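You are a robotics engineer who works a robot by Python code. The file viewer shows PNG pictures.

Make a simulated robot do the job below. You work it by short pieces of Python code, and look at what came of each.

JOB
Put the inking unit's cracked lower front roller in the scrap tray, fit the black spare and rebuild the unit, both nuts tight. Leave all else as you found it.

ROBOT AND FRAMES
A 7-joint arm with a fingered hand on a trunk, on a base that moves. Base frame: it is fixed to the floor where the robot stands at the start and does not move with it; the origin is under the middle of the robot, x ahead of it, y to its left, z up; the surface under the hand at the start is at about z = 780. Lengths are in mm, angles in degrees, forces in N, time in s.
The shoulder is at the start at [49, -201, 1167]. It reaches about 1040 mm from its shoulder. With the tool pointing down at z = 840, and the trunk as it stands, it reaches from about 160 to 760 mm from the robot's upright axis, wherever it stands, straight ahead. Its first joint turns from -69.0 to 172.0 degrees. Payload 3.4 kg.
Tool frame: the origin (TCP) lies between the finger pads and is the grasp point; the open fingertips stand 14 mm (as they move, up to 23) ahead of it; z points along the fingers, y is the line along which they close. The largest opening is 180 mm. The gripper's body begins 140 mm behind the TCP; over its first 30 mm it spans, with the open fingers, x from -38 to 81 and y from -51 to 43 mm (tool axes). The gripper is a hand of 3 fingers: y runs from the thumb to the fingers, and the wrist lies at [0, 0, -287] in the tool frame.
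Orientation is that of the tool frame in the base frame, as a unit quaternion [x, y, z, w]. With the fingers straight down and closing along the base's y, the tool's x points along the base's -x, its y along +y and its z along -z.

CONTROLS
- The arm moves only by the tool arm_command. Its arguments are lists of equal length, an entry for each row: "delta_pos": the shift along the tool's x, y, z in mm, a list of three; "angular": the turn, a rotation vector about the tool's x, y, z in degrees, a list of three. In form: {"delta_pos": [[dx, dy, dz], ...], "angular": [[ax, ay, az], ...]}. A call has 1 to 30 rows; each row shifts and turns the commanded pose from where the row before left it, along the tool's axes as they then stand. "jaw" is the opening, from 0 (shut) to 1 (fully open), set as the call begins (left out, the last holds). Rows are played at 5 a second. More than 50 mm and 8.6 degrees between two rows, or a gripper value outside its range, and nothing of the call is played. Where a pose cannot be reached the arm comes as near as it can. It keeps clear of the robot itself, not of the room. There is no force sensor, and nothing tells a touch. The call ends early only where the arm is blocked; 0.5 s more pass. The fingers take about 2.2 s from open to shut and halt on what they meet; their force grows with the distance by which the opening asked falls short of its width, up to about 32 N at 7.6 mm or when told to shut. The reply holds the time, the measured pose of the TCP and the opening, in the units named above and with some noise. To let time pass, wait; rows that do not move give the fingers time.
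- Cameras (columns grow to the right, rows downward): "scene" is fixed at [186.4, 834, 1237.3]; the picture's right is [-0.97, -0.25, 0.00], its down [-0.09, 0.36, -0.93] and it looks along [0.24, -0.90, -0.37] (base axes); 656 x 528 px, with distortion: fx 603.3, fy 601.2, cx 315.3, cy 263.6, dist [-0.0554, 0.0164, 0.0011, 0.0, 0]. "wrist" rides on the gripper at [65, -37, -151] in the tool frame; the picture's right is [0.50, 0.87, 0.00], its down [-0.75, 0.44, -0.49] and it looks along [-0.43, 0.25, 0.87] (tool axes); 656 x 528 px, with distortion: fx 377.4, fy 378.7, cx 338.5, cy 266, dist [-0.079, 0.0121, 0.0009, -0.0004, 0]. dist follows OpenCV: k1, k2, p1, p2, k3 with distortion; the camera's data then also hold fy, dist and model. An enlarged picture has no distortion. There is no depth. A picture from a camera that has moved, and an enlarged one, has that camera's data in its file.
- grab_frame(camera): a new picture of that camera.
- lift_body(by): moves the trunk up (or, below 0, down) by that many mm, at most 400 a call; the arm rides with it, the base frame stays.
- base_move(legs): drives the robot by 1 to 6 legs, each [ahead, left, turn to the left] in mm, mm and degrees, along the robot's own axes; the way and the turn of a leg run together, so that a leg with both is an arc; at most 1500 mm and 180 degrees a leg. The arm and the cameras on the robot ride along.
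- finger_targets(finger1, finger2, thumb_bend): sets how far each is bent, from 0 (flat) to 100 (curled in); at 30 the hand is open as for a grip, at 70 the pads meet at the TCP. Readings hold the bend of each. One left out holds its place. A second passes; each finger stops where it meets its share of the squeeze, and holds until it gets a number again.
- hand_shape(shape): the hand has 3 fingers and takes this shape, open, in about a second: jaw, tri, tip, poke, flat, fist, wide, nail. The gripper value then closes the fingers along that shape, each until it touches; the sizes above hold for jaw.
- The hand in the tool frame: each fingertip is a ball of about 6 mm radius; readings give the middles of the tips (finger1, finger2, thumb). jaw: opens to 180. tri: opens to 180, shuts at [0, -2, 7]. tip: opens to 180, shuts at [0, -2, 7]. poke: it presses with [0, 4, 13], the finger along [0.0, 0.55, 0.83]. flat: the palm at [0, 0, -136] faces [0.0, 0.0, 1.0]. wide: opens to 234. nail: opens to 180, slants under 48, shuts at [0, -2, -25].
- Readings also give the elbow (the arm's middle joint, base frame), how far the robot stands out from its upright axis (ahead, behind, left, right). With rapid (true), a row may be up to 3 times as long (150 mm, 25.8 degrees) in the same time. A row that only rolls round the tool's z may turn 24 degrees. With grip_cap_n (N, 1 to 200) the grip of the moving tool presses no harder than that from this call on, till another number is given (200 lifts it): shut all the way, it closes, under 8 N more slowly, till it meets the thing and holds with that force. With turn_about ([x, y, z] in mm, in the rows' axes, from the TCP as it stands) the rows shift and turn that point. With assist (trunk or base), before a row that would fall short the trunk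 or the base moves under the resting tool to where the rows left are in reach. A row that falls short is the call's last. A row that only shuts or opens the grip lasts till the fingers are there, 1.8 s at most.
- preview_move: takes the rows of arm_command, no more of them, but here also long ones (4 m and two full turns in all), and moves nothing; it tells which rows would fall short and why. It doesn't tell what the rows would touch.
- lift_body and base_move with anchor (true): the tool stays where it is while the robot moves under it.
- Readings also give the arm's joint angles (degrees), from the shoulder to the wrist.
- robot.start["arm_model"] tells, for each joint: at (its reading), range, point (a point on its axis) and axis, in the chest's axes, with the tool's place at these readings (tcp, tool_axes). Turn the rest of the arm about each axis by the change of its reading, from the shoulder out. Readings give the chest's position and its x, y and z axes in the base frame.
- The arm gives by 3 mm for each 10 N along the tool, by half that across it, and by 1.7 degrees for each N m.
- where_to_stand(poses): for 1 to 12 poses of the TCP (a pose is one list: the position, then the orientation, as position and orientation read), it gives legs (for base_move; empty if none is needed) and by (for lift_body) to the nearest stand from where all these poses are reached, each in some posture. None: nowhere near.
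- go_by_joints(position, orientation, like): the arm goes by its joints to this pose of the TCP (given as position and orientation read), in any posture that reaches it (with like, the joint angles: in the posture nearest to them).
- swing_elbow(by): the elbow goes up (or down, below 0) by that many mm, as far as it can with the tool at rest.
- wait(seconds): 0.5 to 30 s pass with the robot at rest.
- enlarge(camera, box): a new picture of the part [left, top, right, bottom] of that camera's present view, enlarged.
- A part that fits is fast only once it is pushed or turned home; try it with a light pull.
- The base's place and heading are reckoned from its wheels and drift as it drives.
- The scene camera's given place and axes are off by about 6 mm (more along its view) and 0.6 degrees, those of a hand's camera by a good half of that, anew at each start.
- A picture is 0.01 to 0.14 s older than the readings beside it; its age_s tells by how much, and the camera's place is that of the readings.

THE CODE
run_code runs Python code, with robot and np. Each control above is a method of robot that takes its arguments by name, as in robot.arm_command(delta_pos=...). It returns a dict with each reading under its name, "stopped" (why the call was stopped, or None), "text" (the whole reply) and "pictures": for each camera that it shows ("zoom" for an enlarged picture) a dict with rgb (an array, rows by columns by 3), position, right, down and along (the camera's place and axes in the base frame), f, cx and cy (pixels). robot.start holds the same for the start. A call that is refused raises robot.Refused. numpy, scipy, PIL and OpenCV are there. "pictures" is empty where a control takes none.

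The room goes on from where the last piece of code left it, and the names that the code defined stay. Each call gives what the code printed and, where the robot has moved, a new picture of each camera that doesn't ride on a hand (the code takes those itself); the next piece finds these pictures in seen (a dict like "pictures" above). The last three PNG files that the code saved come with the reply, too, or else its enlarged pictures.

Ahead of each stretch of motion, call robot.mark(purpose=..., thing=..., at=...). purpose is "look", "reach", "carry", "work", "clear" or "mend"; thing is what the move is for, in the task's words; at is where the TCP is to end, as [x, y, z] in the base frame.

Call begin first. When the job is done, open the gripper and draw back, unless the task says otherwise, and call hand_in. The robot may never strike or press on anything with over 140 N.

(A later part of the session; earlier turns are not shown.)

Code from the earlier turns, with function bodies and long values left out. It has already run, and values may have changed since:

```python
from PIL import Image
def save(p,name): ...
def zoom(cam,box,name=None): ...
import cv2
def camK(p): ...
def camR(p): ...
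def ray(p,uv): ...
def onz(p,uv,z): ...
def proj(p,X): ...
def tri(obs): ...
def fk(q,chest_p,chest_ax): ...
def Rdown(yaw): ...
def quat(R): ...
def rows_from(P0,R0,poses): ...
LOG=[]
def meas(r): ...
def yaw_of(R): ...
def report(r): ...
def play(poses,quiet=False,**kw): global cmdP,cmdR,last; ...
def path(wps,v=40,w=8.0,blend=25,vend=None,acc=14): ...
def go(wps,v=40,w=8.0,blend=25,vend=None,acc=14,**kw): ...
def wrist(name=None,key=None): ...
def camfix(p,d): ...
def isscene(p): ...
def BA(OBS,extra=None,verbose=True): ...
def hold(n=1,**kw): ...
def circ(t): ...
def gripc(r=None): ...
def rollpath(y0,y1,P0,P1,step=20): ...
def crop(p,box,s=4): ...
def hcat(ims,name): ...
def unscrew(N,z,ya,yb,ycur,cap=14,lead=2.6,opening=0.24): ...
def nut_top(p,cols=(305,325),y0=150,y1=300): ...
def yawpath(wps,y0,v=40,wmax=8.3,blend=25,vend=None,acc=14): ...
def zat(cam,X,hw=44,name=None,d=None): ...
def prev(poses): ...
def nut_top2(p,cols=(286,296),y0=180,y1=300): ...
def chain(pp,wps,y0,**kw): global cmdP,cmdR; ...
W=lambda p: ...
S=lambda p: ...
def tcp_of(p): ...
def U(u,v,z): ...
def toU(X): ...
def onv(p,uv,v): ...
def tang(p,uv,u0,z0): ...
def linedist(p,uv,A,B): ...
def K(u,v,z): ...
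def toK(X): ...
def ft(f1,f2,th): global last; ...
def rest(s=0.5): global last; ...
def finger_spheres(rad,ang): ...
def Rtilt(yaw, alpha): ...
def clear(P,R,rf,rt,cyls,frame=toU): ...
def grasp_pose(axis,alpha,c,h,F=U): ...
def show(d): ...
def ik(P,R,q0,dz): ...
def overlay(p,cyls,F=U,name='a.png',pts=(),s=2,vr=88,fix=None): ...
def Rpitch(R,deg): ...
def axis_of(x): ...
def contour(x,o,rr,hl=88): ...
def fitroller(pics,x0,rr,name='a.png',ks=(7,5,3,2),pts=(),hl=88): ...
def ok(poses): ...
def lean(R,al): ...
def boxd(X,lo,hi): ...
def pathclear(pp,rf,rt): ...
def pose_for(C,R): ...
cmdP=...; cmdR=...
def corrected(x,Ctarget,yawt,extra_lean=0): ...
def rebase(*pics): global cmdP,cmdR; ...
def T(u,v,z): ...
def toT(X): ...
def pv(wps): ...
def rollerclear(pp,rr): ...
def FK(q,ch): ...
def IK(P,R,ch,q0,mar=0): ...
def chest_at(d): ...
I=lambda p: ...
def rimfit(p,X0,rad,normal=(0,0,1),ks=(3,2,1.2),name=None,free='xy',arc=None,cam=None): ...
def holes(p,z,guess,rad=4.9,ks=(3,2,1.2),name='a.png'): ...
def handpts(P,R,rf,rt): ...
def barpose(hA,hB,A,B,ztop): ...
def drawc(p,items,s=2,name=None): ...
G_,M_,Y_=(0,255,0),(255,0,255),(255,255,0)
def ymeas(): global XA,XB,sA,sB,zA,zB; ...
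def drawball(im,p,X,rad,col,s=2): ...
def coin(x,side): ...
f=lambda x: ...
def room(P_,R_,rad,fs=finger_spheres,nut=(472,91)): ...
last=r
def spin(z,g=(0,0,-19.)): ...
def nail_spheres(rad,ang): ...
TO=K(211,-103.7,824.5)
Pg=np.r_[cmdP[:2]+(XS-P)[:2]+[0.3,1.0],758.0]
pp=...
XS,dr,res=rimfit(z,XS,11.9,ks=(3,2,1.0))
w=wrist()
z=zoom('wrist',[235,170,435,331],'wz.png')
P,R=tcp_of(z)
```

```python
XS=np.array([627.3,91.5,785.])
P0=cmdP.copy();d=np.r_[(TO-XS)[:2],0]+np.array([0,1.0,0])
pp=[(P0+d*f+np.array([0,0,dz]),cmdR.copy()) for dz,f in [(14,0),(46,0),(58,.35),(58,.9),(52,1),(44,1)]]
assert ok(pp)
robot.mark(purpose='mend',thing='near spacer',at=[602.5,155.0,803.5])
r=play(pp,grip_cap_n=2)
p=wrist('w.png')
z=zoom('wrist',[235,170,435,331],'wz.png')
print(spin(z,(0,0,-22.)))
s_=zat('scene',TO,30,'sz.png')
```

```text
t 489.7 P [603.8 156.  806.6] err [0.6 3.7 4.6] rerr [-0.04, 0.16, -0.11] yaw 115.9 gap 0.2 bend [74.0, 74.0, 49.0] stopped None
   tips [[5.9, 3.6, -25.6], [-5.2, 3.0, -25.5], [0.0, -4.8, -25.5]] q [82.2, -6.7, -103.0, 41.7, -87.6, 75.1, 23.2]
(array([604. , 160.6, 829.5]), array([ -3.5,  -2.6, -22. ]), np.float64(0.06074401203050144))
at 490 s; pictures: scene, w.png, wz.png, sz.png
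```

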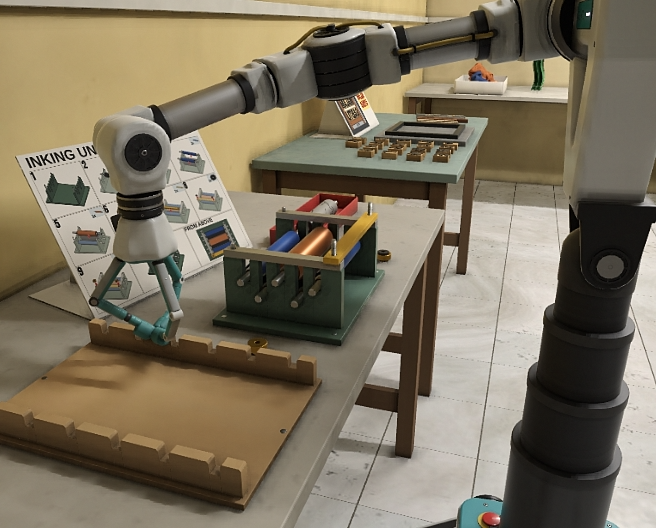

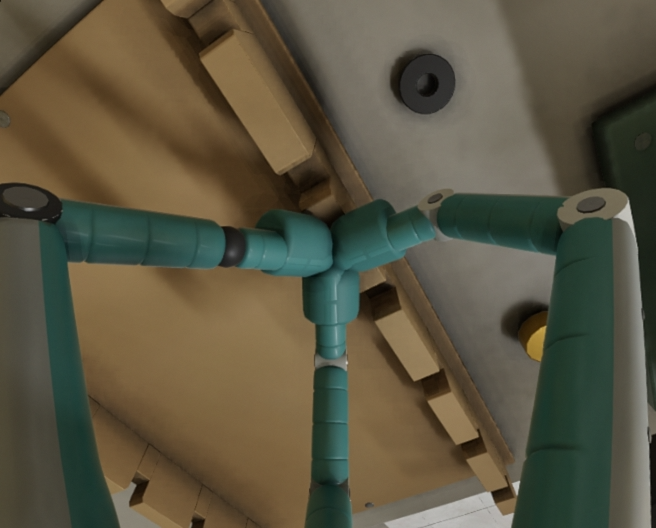

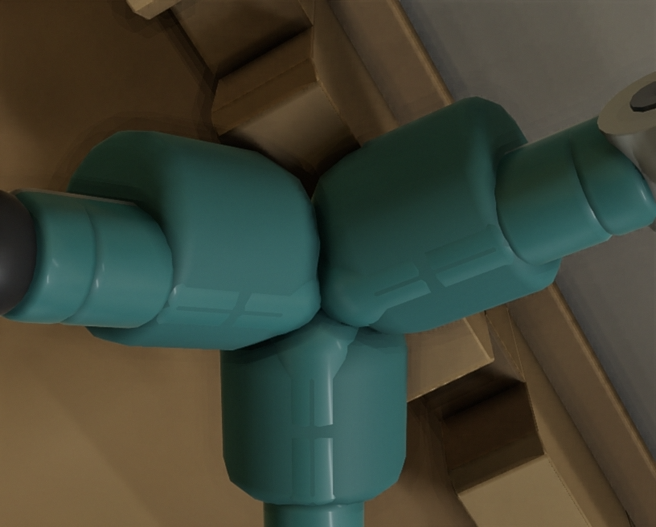

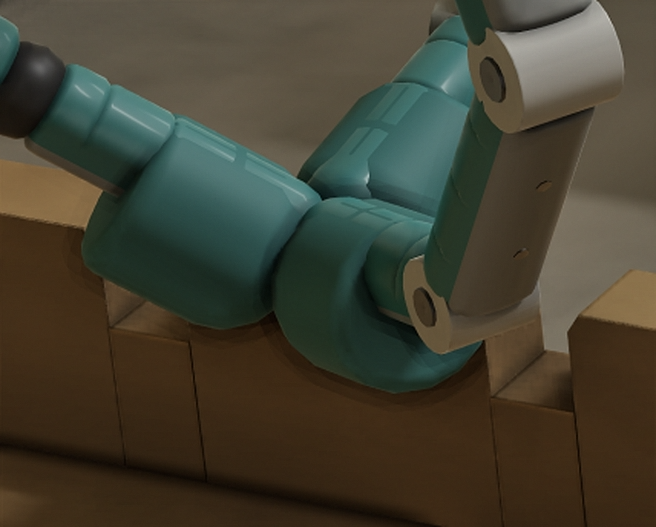

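```python
z1=zoom('wrist',[377,43,477,123],'wz.png')
X=onz(W(p),(427,83),785.) if True else None
print(X)
X,dr,res=rimfit(z1,X,12.0,name='x');print(X,dr,res)
print(rimfit(z1,X,4.75))
for a,b,r in LOG[-22:]:
    print(r['t'],np.round(a,1),np.round(r['position'],1),r['finger_gap'],r['fingertips'],r.get('shape'))
```

```text
[629.7  89.1 785. ]
[629.1  89.3 785. ] -0.007468035005783735 0.02478139121635605
(array([628.9,  89.2, 785. ]), np.float64(0.002061274733233637), np.float64(0.09559259033846276))
441.2 [476.5  86.5 826. ] [474.4  87.7 825.4] 6.9 [[5.9, 2.8, 7.0], [-8.2, 5.3, 7.9], [-0.8, -10.3, 7.9]] jaw
445.2 [507.5 108.2 815. ] [506.5 110.3 813.4] 0.0 [[3.6, 1.4, 8.0], [-4.6, 2.1, 8.1], [-0.3, -4.0, 6.6]] jaw
446.4 [507.5 108.2 865. ] [507.  113.6 865.8] 0.0 [[3.6, 1.4, 8.0], [-4.6, 2.1, 8.1], [-0.3, -4.0, 6.6]] jaw
447.5 [512. 128. 910.] [510.7 129.  910.2] 0.0 [[3.6, 1.4, 8.0], [-4.6, 2.1, 8.1], [-0.3, -4.0, 6.6]] jaw
453.0 [514. 101. 855.] [511.8 102.7 853.5] 35.8 [[20.9, 11.8, -25.1], [-21.7, 12.3, -25.1], [0.1, -24.2, -25.2]] nail
456.2 [517.4  96.1 808. ] [516.2  97.8 807.6] 1.0 [[5.4, 3.2, -13.9], [-5.4, 2.8, -15.0], [-0.4, -12.2, -16.4]] fingers
457.7 [517.4  96.1 833. ] [516.9  97.1 832.7] 0.2 [[6.1, 3.5, -7.6], [-5.7, 4.4, -6.9], [-0.2, -6.5, -9.2]] fingers
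463.3 [523.9  89.7 809. ] [522.4  90.9 807.9] 35.1 [[24.7, 14.1, 7.2], [-25.6, 14.8, 7.7], [0.5, -28.7, 6.6]] fingers
467.3 [519.7  93.8 796. ] [518.7  94.4 797.6] 23.5 [[18.5, 11.7, 6.0], [-19.6, 11.0, 7.5], [0.2, -22.1, 6.6]] fingers
467.7 [519.7  93.8 793.5] [518.2  95.1 794.5] 23.5 [[18.5, 11.7, 6.0], [-19.6, 11.0, 7.5], [0.2, -22.1, 6.6]] fingers
472.0 [520.2  96.  790.5] [519.   98.1 795.4] 18.4 [[17.1, 9.3, 7.3], [-17.1, 10.4, 7.1], [0.2, -20.5, 7.7]] fingers
472.8 [520.2  96.  794.8] [516.9  98.4 796.1] 19.2 [[17.1, 9.3, 7.3], [-18.3, 11.1, 6.6], [0.7, -20.3, 6.7]] fingers
476.9 [613.2  78.9 794.8] [610.7  82.3 795.2] 15.6 [[16.3, 8.4, 6.6], [-15.5, 8.5, 8.4], [0.0, -17.6, 5.8]] fingers
477.8 [613.2  78.9 806.8] [612.3  81.7 807.3] 15.8 [[15.2, 9.0, 7.8], [-13.9, 8.1, 8.3], [0.0, -17.6, 5.8]] fingers
478.7 [613.2  78.9 806.8] [612.5  81.8 807.6] 41.0 [[23.6, 13.2, -23.9], [-24.3, 13.8, -24.4], [0.2, -27.0, -24.2]] nail
480.2 [611.3  77.4 759.7] [610.2  79.3 762.2] 36.4 [[20.6, 12.1, -24.9], [-21.8, 11.2, -24.5], [0.1, -23.0, -26.0]] nail
481.2 [611.3  77.4 759.7] [610.5  80.6 762.5] 18.3 [[14.0, 7.8, -24.3], [-13.9, 8.8, -24.3], [0.6, -14.5, -25.5]] nail
482.5 [611.3  77.4 791.7] [610.2  81.2 789.5] 17.9 [[12.6, 7.2, -26.6], [-13.1, 6.7, -25.0], [0.7, -13.6, -25.8]] nail
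484.9 [627.2  86.1 785.5] [625.6  89.9 786.5] 34.1 [[20.2, 11.2, -24.0], [-20.6, 12.2, -24.6], [-0.1, -22.8, -25.1]] nail
486.9 [628.6  86.9 758. ] [627.7  90.4 761.5] 34.8 [[19.7, 12.0, -25.2], [-20.4, 11.7, -25.6], [-0.1, -22.0, -25.8]] nail
487.9 [628.6  86.9 758. ] [627.9  90.2 761.5] 20.6 [[14.7, 8.0, -25.6], [-14.2, 8.2, -25.3], [-0.4, -16.6, -25.9]] nail
489.7 [603.2 152.3 802. ] [603.8 156.  806.6] 0.2 [[5.9, 3.6, -25.6], [-5.2, 3.0, -25.5], [0.0, -4.8, -25.5]] nail
at 490 s; pictures: wz.png
```

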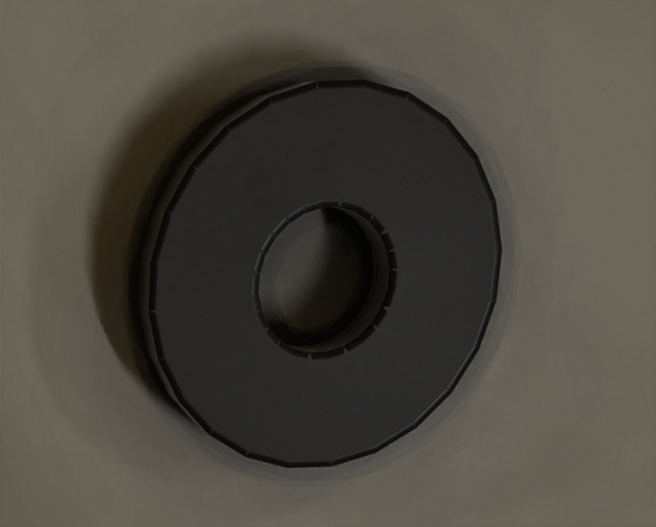

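```python
for i,(a,b,r) in enumerate(LOG):
    T=np.array(r['fingertips']);rr=np.hypot(T[:,0],T[:,1])
    P=np.array(r['position'])
    if (r['t']<140 or r['t']>425) and r['finger_gap']<45:
        print(i,r['t'],np.round(a,1),np.round(P,1),'yaw %.0f'%yaw_of(b),'gap',r['finger_gap'],'r',np.round(rr,1),'%.1f'%rr.mean(),'tipz %.1f'%(P[2]-T[:,2].mean()),r['bend'])
```

```text
5.7 944.7] yaw -15 gap 27.2 r [16.7 18.4 17.9] 17.7 tipz 937.9 [66.0, 65.0, 64.0]
14 49.4 [376.3   4.6 970.1] [375.9   5.2 973.7] yaw -15 gap 28.0 r [16.9 16.9 18.5] 17.4 tipz 967.2 [66.0, 65.0, 63.0]
15 55.5 [470.  88. 806.] [469.4  88.  807.9] yaw 141 gap 28.2 r [16.4 17.1 18.5] 17.3 tipz 801.8 [66.0, 65.0, 63.0]
16 56.3 [470.   88.  800.5] [470.   88.6 802.8] yaw 141 gap 28.0 r [16.4 17.4 18.5] 17.4 tipz 796.9 [66.0, 65.0, 63.0]
17 57.0 [470.   88.  797.5] [468.6  88.4 800.1] yaw 141 gap 28.0 r [16.  17.4 18.5] 17.3 tipz 794.0 [66.0, 65.0, 63.0]
18 57.8 [470.  88. 795.] [469.2  88.8 797.2] yaw 141 gap 28.0 r [16.  17.4 18.5] 17.3 tipz 791.1 [66.0, 65.0, 63.0]
19 58.1 [470.   88.  792.5] [469.2  88.8 796.9] yaw 141 gap 28.0 r [16.  17.4 18.5] 17.3 tipz 790.8 [66.0, 66.0, 63.0]
20 59.1 [470.   88.  794.5] [469.   88.8 795.9] yaw 141 gap 40.9 r [23.9 25.9 27.6] 25.8 tipz 788.8 [62.0, 62.0, 60.0]
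24 67.9 [ 361.  -214.7  934.5] [ 359.2 -214.5  935.6] yaw -12 gap 25.9 r [15.8 17.9 17.6] 17.1 tipz 929.3 [66.0, 65.0, 64.0]
25 71.5 [ 361.  -214.7  936. ] [ 359.8 -214.   935.3] yaw -42 gap 25.9 r [15.9 18.6 16. ] 16.8 tipz 929.6 [66.0, 65.0, 64.0]
26 75.9 [ 361.  -214.7  935.6] [ 359.5 -215.9  937.4] yaw -12 gap 43.4 r [27.3 27.7 27.6] 27.5 tipz 930.1 [60.0, 61.0, 60.0]
27 80.5 [ 361.  -214.7  938.2] [ 361.7 -215.6  938.9] yaw -42 gap 24.6 r [17.9 17.9 17.7] 17.8 tipz 931.7 [65.0, 65.0, 65.0]
28 84.9 [ 361.  -214.7  936.8] [ 360.3 -213.4  938. ] yaw -12 gap 42.2 r [27.8 27.8 28.1] 27.9 tipz 930.9 [60.0, 61.0, 60.0]
29 89.3 [ 361.  -214.7  939.4] [ 361.4 -215.4  940.4] yaw -42 gap 24.7 r [18.  17.4 16.8] 17.4 tipz 933.8 [65.0, 65.0, 64.0]
30 93.7 [ 361.  -214.7  937.9] [ 359.8 -214.   939.4] yaw -12 gap 43.6 r [28.1 27.6 28.2] 28.0 tipz 932.1 [60.0, 61.0, 60.0]
31 98.3 [ 361.  -214.7  940.5] [ 360.3 -214.4  941.6] yaw -42 gap 24.2 r [17.3 19.  16.9] 17.7 tipz 935.0 [66.0, 64.0, 65.0]
32 102.7 [ 361.  -214.7  939.2] [ 361.  -215.4  941.3] yaw -12 gap 42.4 r [27.9 27.9 28.3] 28.0 tipz 933.6 [60.0, 61.0, 60.0]
33 107.1 [ 361.  -214.7  942.2] [ 360.7 -214.3  944. ] yaw -42 gap 24.4 r [17.8 18.  18.1] 18.0 tipz 937.2 [65.0, 65.0, 64.0]
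34 111.1 [ 350. -335.  803.] [ 349.1 -335.4  806.8] yaw -124 gap 24.6 r [16.5 16.5 19.3] 17.4 tipz 800.1 [65.0, 65.0, 64.0]
35 112.1 [ 350.  -335.   793.5] [ 351.2 -335.3  798.2] yaw -124 gap 25.0 r [16.3 16.5 19.3] 17.4 tipz 791.4 [66.0, 65.0, 64.0]
36 113.3 [ 350.  -335.   793.5] [ 350.8 -333.9  796.6] yaw -124 gap 43.4 r [27.2 29.  28.4] 28.2 tipz 789.3 [61.0, 60.0, 60.0]
37 115.9 [ 361.2 -214.5  923. ] [ 359.5 -213.   925.9] yaw -124 gap 43.4 r [27.2 29.  28.4] 28.2 tipz 918.6 [61.0, 60.0, 60.0]
38 116.5 [ 362.5 -215.3  921.7] [ 359.7 -213.9  924.4] yaw -124 gap 43.4 r [27.2 29.  28.4] 28.2 tipz 917.1 [61.0, 60.0, 60.0]
39 118.3 [ 362.5 -215.3  921.7] [ 360.  -215.9  926.2] yaw -124 gap 22.0 r [16.1 15.  16.2] 15.8 tipz 919.4 [66.0, 67.0, 65.0]
40 119.5 [ 361.7 -215.3  933.7] [ 360.9 -215.6  935.5] yaw -124 gap 20.7 r [15.  13.5 16.2] 14.9 tipz 928.7 [67.0, 67.0, 65.0]
41 122.5 [ 349.5 -333.5  815. ] [ 347.4 -335.3  817.5] yaw -124 gap 21.5 r [13.4 15.3 17.1] 15.3 tipz 810.6 [67.0, 67.0, 65.0]
42 123.9 [ 351.3 -333.2  804. ] [ 351.8 -335.6  808.8] yaw -124 gap 22.0 r [13.4 14.1 16.1] 14.5 tipz 802.8 [67.0, 67.0, 64.0]
43 125.2 [ 351.3 -333.2  805.5] [ 350.3 -333.9  808.3] yaw -124 gap 38.7 r [26.3 27.2 26. ] 26.5 tipz 801.6 [61.0, 61.0, 62.0]
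44 128.8 [376.5   4.6 922. ] [377.2   3.5 924.8] yaw 176 gap 42.5 r [28.1 26.7 27.9] 27.6 tipz 917.2 [60.0, 61.0, 60.0]
45 130.4 [376.1   5.4 921.7] [376.1   4.1 925.1] yaw 176 gap 23.7 r [15.6 17.5 14.5] 15.9 tipz 919.1 [66.0, 65.0, 65.0]
46 131.0 [376.1   5.4 921.7] [376.2   4.3 925.2] yaw 176 gap 23.0 r [15.6 17.5 14.5] 15.9 tipz 919.2 [66.0, 65.0, 65.0]
47 132.2 [376.1   5.4 934.7] [375.1   5.9 935.4] yaw 176 gap 21.3 r [15.6 17.3 14. ] 15.6 tipz 929.2 [66.0, 65.0, 65.0]
48 133.1 [376.1   5.4 923. ] [377.    6.5 927. ] yaw 176 gap 21.2 r [15.7 16.1 14. ] 15.3 tipz 920.4 [66.0, 65.0, 65.0]
49 135.2 [376.1   5.4 925.7] [376.9   6.7 926.9] yaw 176 gap 34.6 r [23.3 22.3 24.1] 23.2 tipz 919.8 [62.0, 63.0, 62.0]
50 137.2 [376.1   4.6 925.5] [374.7   4.4 926.9] yaw 176 gap 19.9 r [17.2 16.  14. ] 15.7 tipz 920.2 [66.0, 66.0, 66.0]
51 138.2 [376.1   4.6 936.5] [375.6   4.3 936.6] yaw 176 gap 16.5 r [12.4 10.5 11. ] 11.3 tipz 930.4 [67.0, 68.0, 67.0]
52 139.3 [376.1   4.6 922.8] [375.7   5.8 926.9] yaw 176 gap 35.3 r [24.6 24.2 23.8] 24.2 tipz 919.4 [62.0, 62.0, 62.0]
163 429.3 [ 370.1 -114.   957.8] [ 369.  -112.2  957.6] yaw 87 gap 30.2 r [37.3 37.3 13.5] 29.3 tipz 950.2 [56.0, 56.0, 66.0]
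164 430.0 [ 371.4 -114.6  953.3] [ 370.2 -113.6  952.7] yaw 87 gap 30.2 r [37.3 37.3 13.5] 29.3 tipz 945.3 [56.0, 56.0, 66.0]
165 431.2 [ 371.4 -114.6  936.3] [ 371.  -114.4  935.9] yaw 87 gap 30.2 r [37.3 37.3 13.5] 29.3 tipz 928.5 [56.0, 56.0, 66.0]
166 432.4 [ 371.  -114.6  915.8] [ 369.7 -112.   916.2] yaw 87 gap 30.3 r [37.3 37.3 13.5] 29.3 tipz 908.8 [56.0, 56.0, 66.0]
168 437.1 [473.4  90.3 832. ] [472.7  93.2 830.4] yaw 66 gap 41.1 r [27.1 26.7 26.3] 26.7 tipz 823.8 [61.0, 61.0, 61.0]
169 438.2 [476.5  86.5 810. ] [473.5  88.9 811.7] yaw 66 gap 41.1 r [27.1 26.7 26.3] 26.7 tipz 805.1 [61.0, 61.0, 61.0]
170 440.1 [476.5  86.5 810. ] [473.7  89.  812.1] yaw 66 gap 21.2 r [14.6 15.4 14.5] 14.8 tipz 805.3 [67.0, 66.0, 65.0]
171 441.2 [476.5  86.5 826. ] [474.4  87.7 825.4] yaw 66 gap 6.9 r [ 6.5  9.8 10.3] 8.9 tipz 817.8 [70.0, 69.0, 68.0]
172 445.2 [507.5 108.2 815. ] [506.5 110.3 813.4] yaw 116 gap 0.0 r [3.9 5.1 4. ] 4.3 tipz 805.8 [70.0, 70.0, 70.0]
173 446.4 [507.5 108.2 865. ] [507.  113.6 865.8] yaw 116 gap 0.0 r [3.9 5.1 4. ] 4.3 tipz 858.2 [70.0, 70.0, 70.0]
174 447.5 [512. 128. 910.] [510.7 129.  910.2] yaw 116 gap 0.0 r [3.9 5.1 4. ] 4.3 tipz 902.6 [70.0, 70.0, 70.0]
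175 453.0 [514. 101. 855.] [511.8 102.7 853.5] yaw 116 gap 35.8 r [24.  24.9 24.2] 24.4 tipz 878.6 [67.0, 67.0, 48.0]
176 456.2 [517.4  96.1 808. ] [516.2  97.8 807.6] yaw 106 gap 1.0 r [ 6.3  6.1 12.2] 8.2 tipz 822.7 [73.0, 73.0, 51.0]
177 457.7 [517.4  96.1 833. ] [516.9  97.1 832.7] yaw 106 gap 0.2 r [7.  7.2 6.5] 6.9 tipz 840.6 [72.0, 72.0, 59.0]
178 463.3 [523.9  89.7 809. ] [522.4  90.9 807.9] yaw 103 gap 35.1 r [28.4 29.6 28.7] 28.9 tipz 800.7 [60.0, 60.0, 60.0]
179 467.3 [519.7  93.8 796. ] [518.7  94.4 797.6] yaw 103 gap 23.5 r [21.9 22.5 22.1] 22.2 tipz 790.9 [63.0, 63.0, 63.0]
180 467.7 [519.7  93.8 793.5] [518.2  95.1 794.5] yaw 103 gap 23.5 r [21.9 22.5 22.1] 22.2 tipz 787.8 [63.0, 63.0, 63.0]
181 472.0 [520.2  96.  790.5] [519.   98.1 795.4] yaw 103 gap 18.4 r [19.5 20.  20.5] 20.0 tipz 788.0 [64.0, 64.0, 64.0]
182 472.8 [520.2  96.  794.8] [516.9  98.4 796.1] yaw 103 gap 19.2 r [19.5 21.4 20.3] 20.4 tipz 789.2 [64.0, 64.0, 63.0]
183 476.9 [613.2  78.9 794.8] [610.7  82.3 795.2] yaw 116 gap 15.6 r [18.3 17.7 17.6] 17.9 tipz 788.3 [65.0, 65.0, 65.0]
184 477.8 [613.2  78.9 806.8] [612.3  81.7 807.3] yaw 116 gap 15.8 r [17.7 16.1 17.6] 17.1 tipz 800.0 [65.0, 65.0, 65.0]
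185 478.7 [613.2  78.9 806.8] [612.5  81.8 807.6] yaw 116 gap 41.0 r [27.  27.9 27. ] 27.3 tipz 831.8 [65.0, 65.0, 48.0]
186 480.2 [611.3  77.4 759.7] [610.2  79.3 762.2] yaw 116 gap 36.4 r [23.9 24.5 23. ] 23.8 tipz 787.3 [67.0, 67.0, 48.0]
187 481.2 [611.3  77.4 759.7] [610.5  80.6 762.5] yaw 116 gap 18.3 r [16.  16.5 14.5] 15.7 tipz 787.2 [71.0, 71.0, 48.0]
188 482.5 [611.3  77.4 791.7] [610.2  81.2 789.5] yaw 116 gap 17.9 r [14.5 14.7 13.6] 14.3 tipz 815.3 [72.0, 72.0, 48.0]
189 484.9 [627.2  86.1 785.5] [625.6  89.9 786.5] yaw 116 gap 34.1 r [23.1 23.9 22.8] 23.3 tipz 811.1 [68.0, 67.0, 48.0]
190 486.9 [628.6  86.9 758. ] [627.7  90.4 761.5] yaw 116 gap 34.8 r [23.1 23.5 22. ] 22.9 tipz 787.0 [68.0, 68.0, 48.0]
191 487.9 [628.6  86.9 758. ] [627.9  90.2 761.5] yaw 116 gap 20.6 r [16.7 16.4 16.6] 16.6 tipz 787.1 [71.0, 71.0, 48.0]
192 489.7 [603.2 152.3 802. ] [603.8 156.  806.6] yaw 116 gap 0.2 r [6.9 6.  4.8] 5.9 tipz 832.1 [74.0, 74.0, 49.0]
at 490 s; pictures: none, as the robot has not moved
```

```python
p=wrist()
q=W(p)
im=np.ascontiguousarray(cv2.resize(np.asarray(p['rgb']).astype(np.uint8),None,fx=2,fy=2,interpolation=cv2.INTER_CUBIC))
for v in (-115,-101):
    uv=(proj(q,np.array([K(u,v,824.5) for u in np.linspace(60,300,30)]))+.5)*2-.5
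    cv2.polylines(im,[np.round(uv*16).astype(np.int32)],False,(255,0,255),1,cv2.LINE_AA,4)
for u in (189,231):
    uv=(proj(q,np.array([K(u,v,824.5) for v in (-120,-96)]))+.5)*2-.5
    cv2.polylines(im,[np.round(uv*16).astype(np.int32)],False,(0,255,0),1,cv2.LINE_AA,4)
Image.fromarray(im[0:900,350:1050]).save('ov.png')
for px in [(199,52),(235,29),(280,174),(313,153),(372,322),(400,307),(416,381),(440,368)]:
    print(px,np.round(toK(onz(q,px,824.5)),1))
def simhop(rows,tau,box=0.1,L=66.):
    t=np.arange(0,2,0.005);tk=np.arange(len(rows)+1)*0.2
    s=np.interp(t,tk,[0]+[a for a,b in rows]);z=np.interp(t,tk,[0]+[b for a,b in rows])
    def fl(x):
        n=int(box/0.005);x=np.convolve(np.r_[np.zeros(n),x],np.ones(n)/n,'full')[n:n+len(t)]
        for T in tau:
            y=np.zeros_like(x)
            for i in range(1,len(x)): y[i]=y[i-1]+(x[i]-y[i-1])*(1-np.exp(-0.005/T))
            x=y
        return x
    s=fl(s);z=fl(z);ip=z.argmax();zr=np.where(np.arange(len(t))<=ip,z-5,np.minimum(z[ip]-5,z-1.3))
    t0=t[np.argmax(z>4)];j=ip+np.argmax(zr[ip:]<46.0)
    c1=zr[np.argmax(s>0.33)]-44.5;c2=zr[np.argmax(s>0.7)]-46
    return 'air %.2f  clr %.0f %.0f  lat err %.1f  vz %.0f'%(t[j]-t0,c1,c2,(s[j]-1)*L,(z[j]-z[j-1])/0.005)
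for rows in ([(0,50),(.6,72),(1.08,52),(1,41)],[(0,50),(.55,80),(1.12,52),(1,40)],[(0.0,85),(1.1,62),(1,40)],[(0.0,90),(1.2,60),(1,38),(1,42)],[(0.0,80),(1.15,66),(1.03,36),(1,42)]):
    print(rows)
    for tau in ([],[0.08],[0.15],[0.1,0.1],[0.22]): print('   ',tau,simhop(rows,tau))
```

```text
(199, 52) [ 294.8 -102.8  824.5]
(235, 29) [ 294.  -116.6  824.5]
(280, 174) [ 248.3 -103.   824.5]
(313, 153) [ 248.7 -117.3  824.5]
(372, 322) [ 172.  -101.   824.5]
(400, 307) [ 173.1 -115.4  824.5]
(416, 381) [ 127.7 -103.   824.5]
(440, 368) [ 129.8 -116.9  824.5]
[(0, 50), (0.6, 72), (1.08, 52), (1, 41)]
    [] air 0.68  clr 13 18  lat err 3.0  vz -55
    [0.08] air 0.72  clr 11 14  lat err 1.0  vz -57
    [0.15] air 0.76  clr 6 8  lat err -2.6  vz -41
    [0.1, 0.1] air 0.78  clr 5 8  lat err -1.8  vz -41
    [0.22] air 0.77  clr 1 3  lat err -7.0  vz -28
[(0, 50), (0.55, 80), (1.12, 52), (1, 40)]
    [] air 0.67  clr 19 25  lat err 4.7  vz -60
    [0.08] air 0.72  clr 17 20  lat err 2.1  vz -66
    [0.15] air 0.76  clr 11 13  lat err -2.0  vz -49
    [0.1, 0.1] air 0.79  clr 11 13  lat err -1.2  vz -48
    [0.22] air 0.78  clr 5 6  lat err -6.3  vz -34
[(0.0, 85), (1.1, 62), (1, 40)]
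    [] air 0.54  clr 31 23  lat err 2.1  vz -110
    [0.08] air 0.59  clr 21 20  lat err 0.2  vz -83
    [0.15] air 0.64  clr 12 11  lat err -4.0  vz -48
    [0.1, 0.1] air 0.66  clr 11 11  lat err -2.9  vz -50
    [0.22] air 0.64  clr 4 4  lat err -9.3  vz -33
[(0.0, 90), (1.2, 60), (1, 38), (1, 42)]
    [] air 0.53  clr 35 25  lat err 5.4  vz -110
    [0.08] air 0.57  clr 24 21  lat err 2.4  vz -94
    [0.15] air 0.61  clr 13 12  lat err -2.9  vz -54
    [0.1, 0.1] air 0.64  clr 13 12  lat err -1.7  vz -52
    [0.22] air 0.62  clr 5 5  lat err -8.6  vz -35
[(0.0, 80), (1.15, 66), (1.03, 36), (1, 42)]
    [] air 0.53  clr 28 24  lat err 4.9  vz -150
    [0.08] air 0.57  clr 19 18  lat err 2.5  vz -115
    [0.15] air 0.60  clr 10 11  lat err -2.8  vz -66
    [0.1, 0.1] air 0.64  clr 10 11  lat err -1.5  vz -58
    [0.22] air 0.60  clr 3 5  lat err -9.1  vz -42
at 490 s; pictures: ov.png
```

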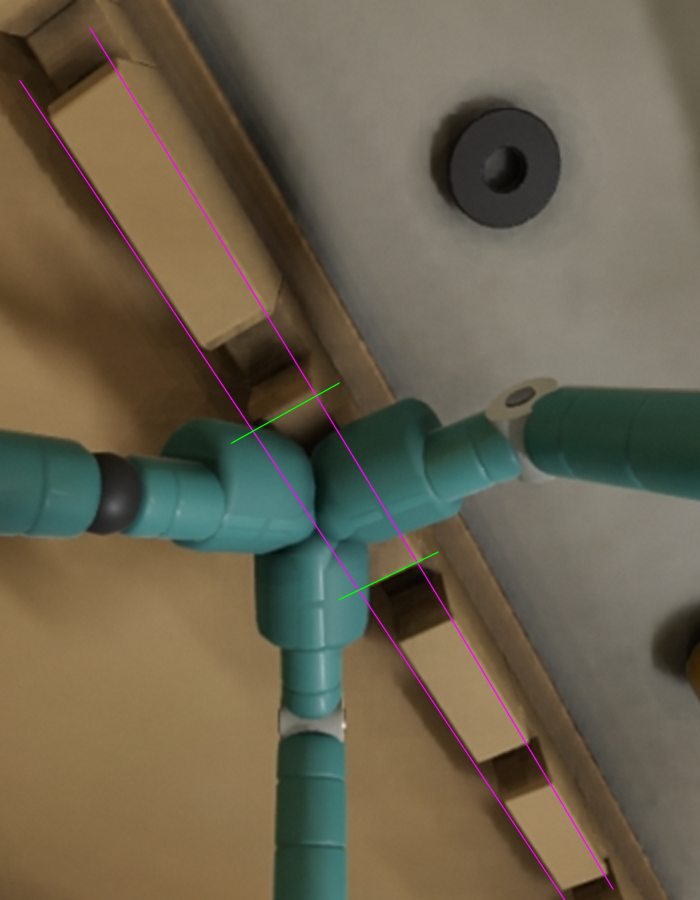

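```python
XS=np.array([629.0,89.2,785.]);R_=Rdown(116)
robot.mark(purpose='mend',thing='near spacer',at=[629.3,88.6,762.0])
pp=path([((603.2,150,820),R_),((630.2,84.6,820),R_),((630.2,84.6,774),R_)],v=30,blend=14)
assert ok(pp)
r=play(pp+[pp[-1]],jaw=0.195,grip_cap_n=5)
z=zoom('wrist',[235,170,435,331],'wz.png')
X,dr,res=rimfit(z,XS,4.75);P,R=tcp_of(z);print(X,dr,R.T@(X-P),X-P)
```

```text
t 491.5 P [629.   87.4 772.9] err [-1.2  2.8 -1.1] rerr [0.04, -0.16, 0.15] yaw 116.1 gap 35.2 bend [68.0, 67.0, 48.0] stopped None
   tips [[19.8, 12.1, -25.0], [-20.7, 11.9, -24.9], [0.3, -24.5, -25.0]] q [80.0, -0.2, -103.4, 42.3, -88.4, 72.2, 17.5]
[627.9  91.5 785. ] -0.048821049523441205 [ -2.1   1.  -10.1] [-1.8  1.5 10.1]
at 492 s; pictures: scene, wz.png
```

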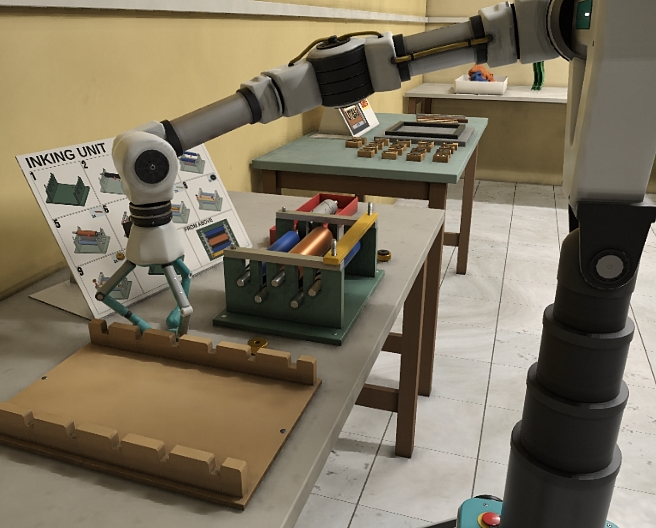

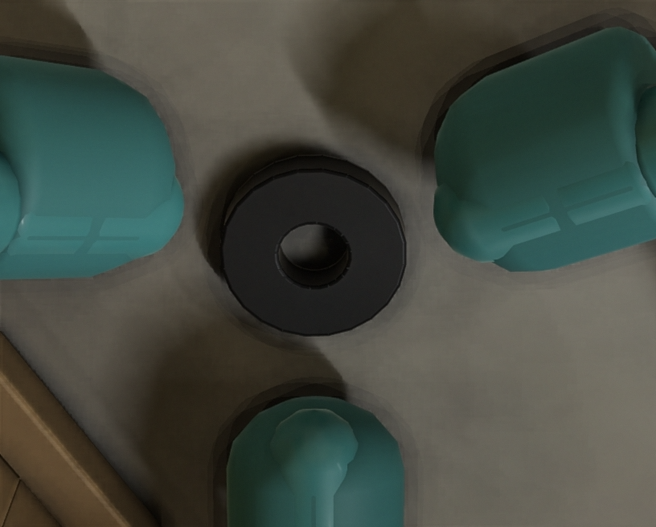

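```python
pp=path([((629.0,85.6,759.7),R_)],v=8,acc=8,vend=4)
r=play(pp)
z=zoom('wrist',[235,170,435,331]);X,o,dr=spin(z,(0,0,-23.));print(X,o,dr)
assert np.hypot(o[0],o[1])<3
r=hold(2,jaw=0,grip_cap_n=5)
zc=zoom('wrist',[235,170,435,331],'wz.png');print(spin(zc,(0,0,-23.)))
T=np.array(r['fingertips']);print(np.hypot(T[:,0],T[:,1]))
```

```text
t 492.5 P [627.6  90.1 761.9] err [-1.4  4.5  2.2] rerr [0.13, -0.22, 0.15] yaw 116.1 gap 36.1 bend [68.0, 68.0, 48.0] stopped None
   tips [[19.8, 12.1, -25.0], [-19.9, 12.8, -24.8], [0.1, -24.7, -25.9]] q [78.9, -0.7, -103.6, 41.2, -88.7, 71.2, 17.2]
[628.5  89.9 784.7] [  0.7   0.3 -23. ] -0.11420076100091119
t 493.5 P [629.2  92.  760.9] err [0.2 6.4 1.2] rerr [0.13, -0.22, 0.15] yaw 116.1 gap 21.0 bend [71.0, 71.0, 48.0] stopped None
   tips [[14.5, 7.8, -24.7], [-13.7, 8.0, -25.2], [0.1, -17.7, -25.4]] q [78.9, -0.8, -103.6, 41.1, -88.7, 71.2, 17.2]
(array([629.4,  90.6, 784.4]), array([  0.1,  -0.2, -23. ]), np.float64(-0.09692160198220942))
[16.5 15.9 17.7]
at 494 s; pictures: scene, wz.png
```

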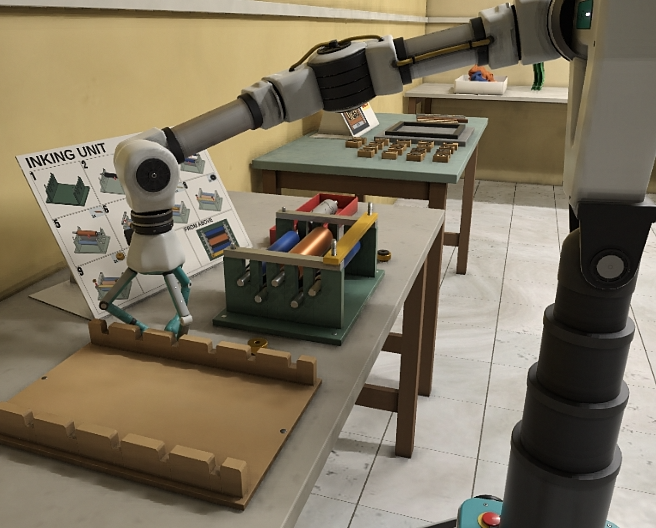

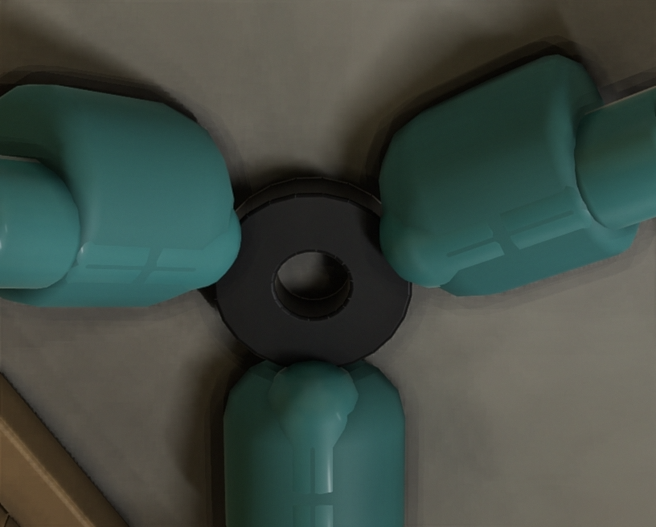

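```python
TO=K(215,-108,824.5);Pe=np.r_[TO[:2]-np.array([0.4,4.2]),0];P0=cmdP.copy();d=Pe-np.r_[P0[:2],0]
print(TO,Pe,d)
pp=[(P0+d*f+np.array([0,0,dz]),cmdR.copy()) for f,dz in [(0,3),(0,80),(1.12,62),(1,39.5)]]
dp,an=rows_from(cmdP,cmdR,pp);t=robot.preview_move(delta_pos=dp,angular=an)['text'];print(t[:200]);assert t.startswith('every')
robot.mark(purpose='mend',thing='near spacer',at=[round(TO[0],1),round(TO[1],1),806.0])
r=play(pp,rapid=True)
z=zoom('wrist',[235,170,435,331],'wz.png')
print(spin(z,(0,0,-22.)))
p=wrist('w.png')
s_=zat('scene',TO,30,'sz.png')
```

```text
[605.6 151.3 824.5] [605.2 147.1   0. ] [-23.8  61.5   0. ]
every row is in reach
fingertips at the last pose, as now bent (base frame): [[602.0, 133.0, 824.0], [590.0, 158.0, 824.0], [618.0, 157.0, 825.0]]
t 494.8 P [602.7 151.1 807.5] err [-2.5  4.   8.3] rerr [0.23, -0.28, 0.15] yaw 116.1 gap 20.9 bend [72.0, 72.0, 48.0] stopped None
   tips [[13.6, 8.1, -27.3], [-12.7, 8.2, -27.5], [-0.1, -13.8, -27.4]] q [82.5, -5.9, -104.1, 42.7, -86.7, 74.0, 23.2]
(array([604.3, 153.9, 831.2]), array([  0.3,  -1.3, -22. ]), np.float64(-0.08962497147985045))
at 495 s; pictures: scene, wz.png, w.png, sz.png
```

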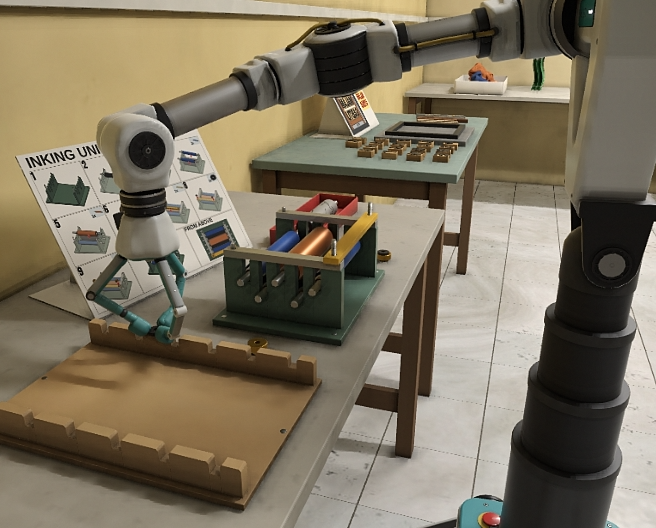

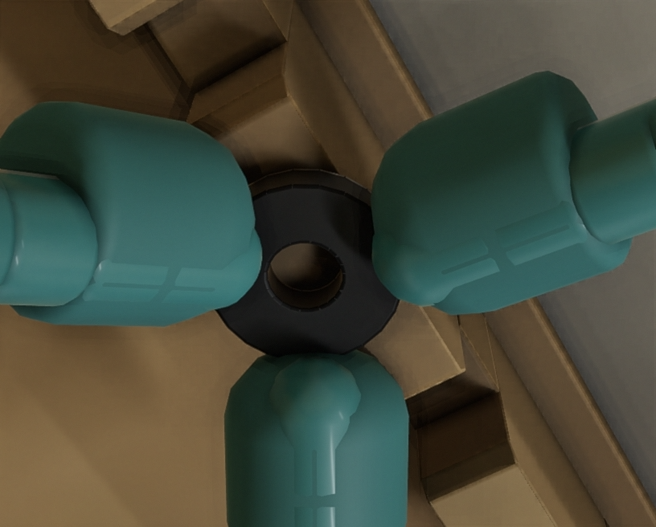

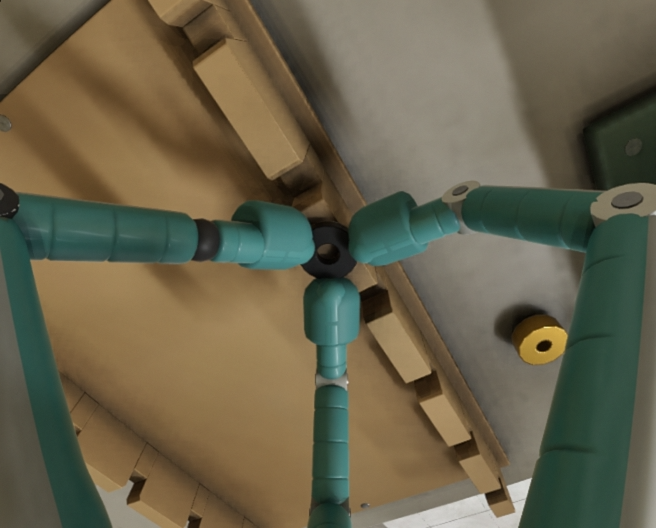

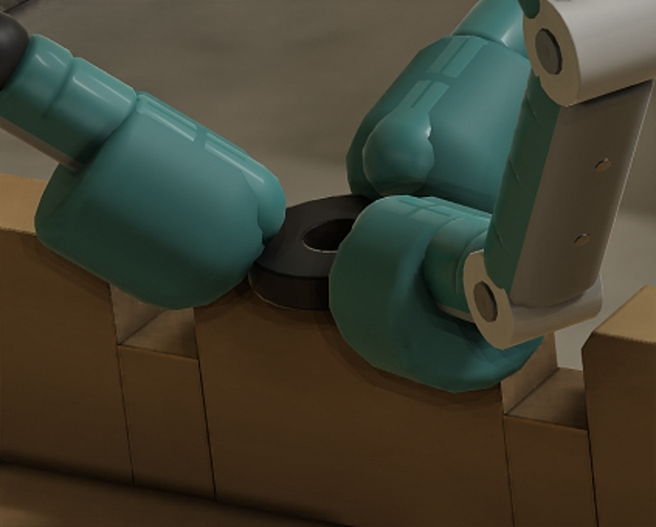

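```python
def ontooth(z):
    q=W(z);P,R=tcp_of(z)
    X,dr,res=rimfit(z,np.r_[spin(z,(0,0,-22.))[0][:2],829.5],4.75,ks=(2,1.0))
    print('TCP',P,np.round(toK(P),1),'spacer',X,np.round(toK(X),1),dr)
    return q,X
q,X=ontooth(z)
for px in [(407,398),(466,372),(288,96),(335,168),(213,136),(420,307)]:
    print(px,np.round(toK(onz(q,px,824.5)),1))
crop(z,(200,150,480,420),3).save('c.png') if False else Image.fromarray(np.clip(np.asarray(z['rgb']).astype(float)*2.2,0,255).astype(np.uint8)).resize((1312,1056),Image.BICUBIC).crop((300,100,1100,900)).save('c.png')
```

```text
TCP [603.  153.7 809.2] [ 212.2 -105.9  809.2] spacer [603.6 154.4 829.5] [ 212.7 -105.1  829.5] -0.03249379739114599
(407, 398) [ 188.2 -106.   824.5]
(466, 372) [ 188.  -114.7  824.5]
(288, 96) [ 232.  -113.9  824.5]
(335, 168) [ 221.5 -114.2  824.5]
(213, 136) [ 232.2 -103.7  824.5]
(420, 307) [ 199.6 -114.   824.5]
at 495 s; pictures: c.png
```

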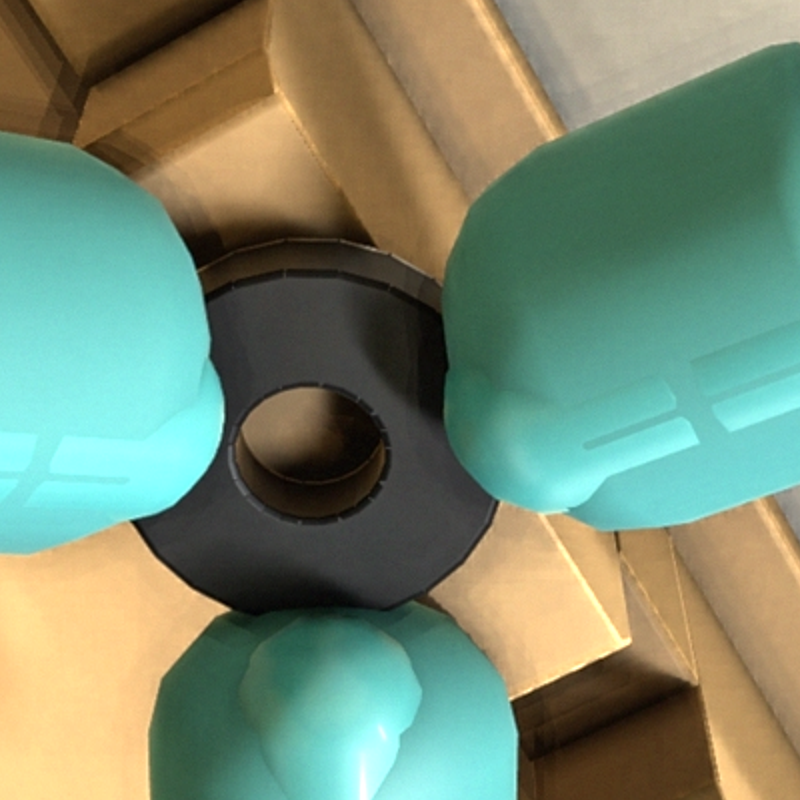

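```python
robot.mark(purpose='mend',thing='near spacer',at=[603.6,154.6,803.0])
P0=cmdP.copy();print(P0)
pp=[(np.array([P0[0],P0[1],802.5]),cmdR.copy()),(np.array([P0[0],P0[1]+1.5,802.5]),cmdR.copy()),(np.array([P0[0],150.8,801.5]),cmdR.copy()),(np.array([P0[0],150.8,801.5]),cmdR.copy())]
r=play(pp,jaw=0.19)
z=zoom('wrist',[235,170,435,331],'wz.png')
P,R=tcp_of(z);q=W(z)
X,dr,res=rimfit(z,np.r_[603.5,153.3,829.5],4.75,ks=(3,2,1.0));print(P,np.round(toK(P),1),X,np.round(toK(X),1),dr)
s_=zat('scene',TO,30,'sz.png')
```

```text
[605.2 147.1 799.2]
t 496.9 P [603.3 152.5 799.9] err [-1.9  1.7 -1.6] rerr [0.04, -0.16, 0.15] yaw 116.1 gap 34.4 bend [68.0, 68.0, 48.0] stopped None
   tips [[20.1, 12.4, -25.5], [-19.8, 12.0, -25.3], [-0.1, -23.6, -25.0]] q [82.0, -6.3, -104.3, 42.1, -86.9, 73.9, 23.1]
[604.6 152.6 800.9] [ 213.9 -106.8  800.9] [603.1 151.7 829.5] [ 212.5 -107.9  829.5] -0.0519257174580066
at 497 s; pictures: scene, wz.png, sz.png
```

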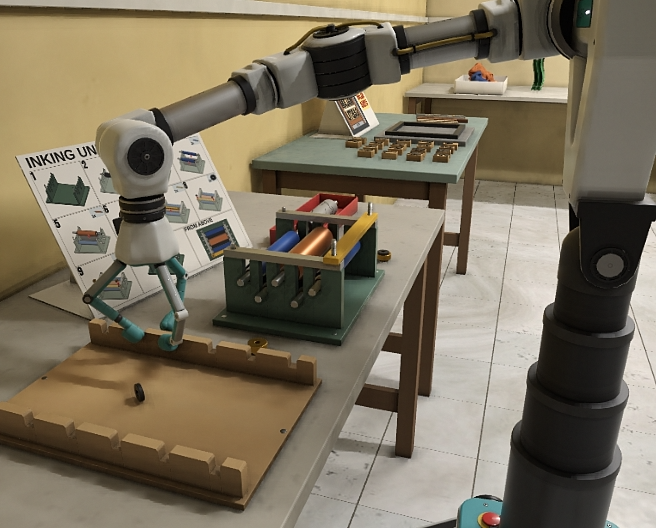

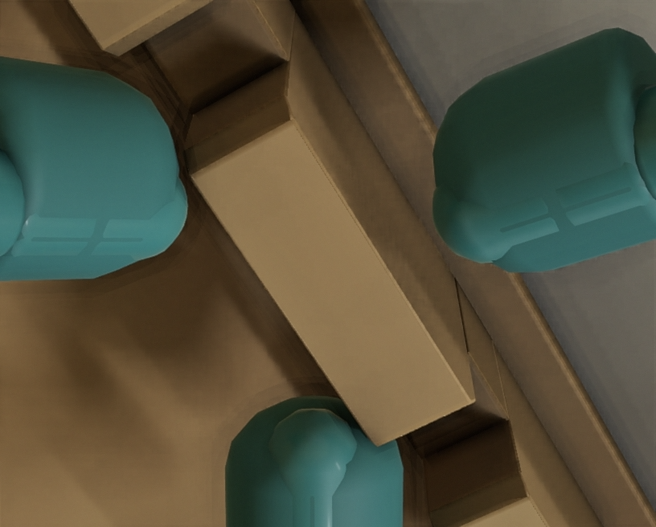

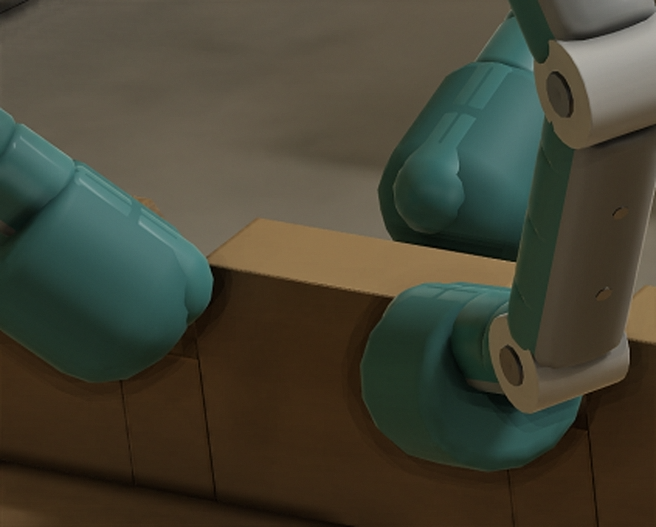

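```python
r=robot.grab_frame(camera='scene');sa=r['pictures']['scene'];save(sa,'s.png');print(r['text'][:100])
za=zoom('scene',[109,369,169,417],'sz.png')
p=wrist('w.png')
print(onz(S(sa),(139,393),800.),toK(onz(S(sa),(139,393),800.)))
```

```text
taken
[568.6 266.  800. ] [170.    3.8 800. ]
at 497 s; pictures: s.png, sz.png, w.png
```

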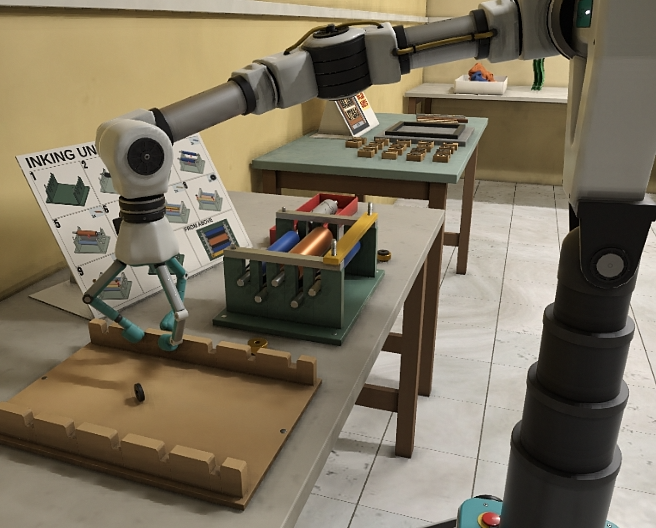

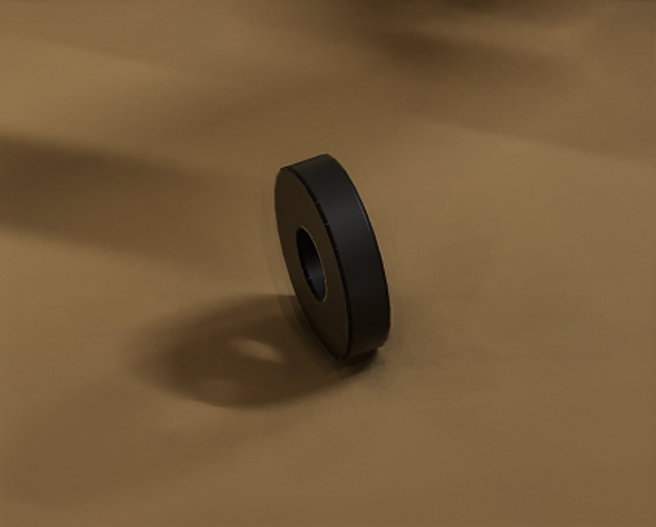

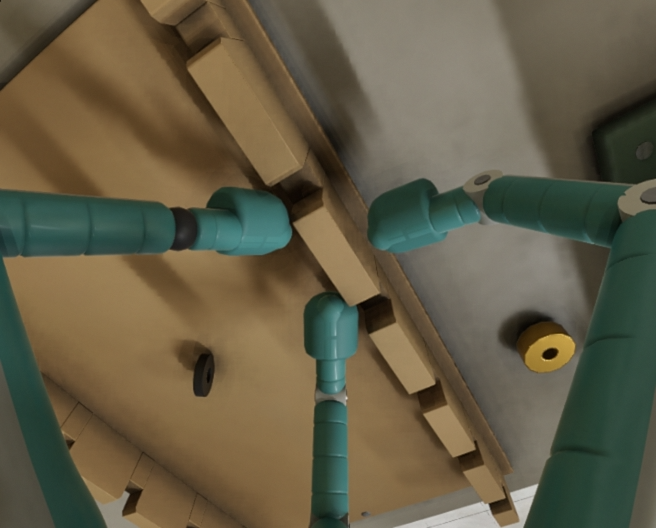

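```python
zw=zoom('wrist',[164,342,244,406],'wz.png')
from scipy.optimize import minimize
def edgefit(pics,X0,a0):
    ims=[]
    for p_ in pics:
        q=(S if isscene(p_) else W)(p_);g=np.asarray(p_['rgb']).astype(float)
        m=(g[...,0]-g[...,2]<14+0.12*g[...,0]*0)&(g[...,0]<75)
        ims.append((q,m))
    return ims
ims=edgefit([za,zw],None,None)
Image.fromarray(np.hstack([m for q,m in ims]).astype(np.uint8)*255).save('m.png')
```

```text
at 497 s; pictures: wz.png, m.png
```

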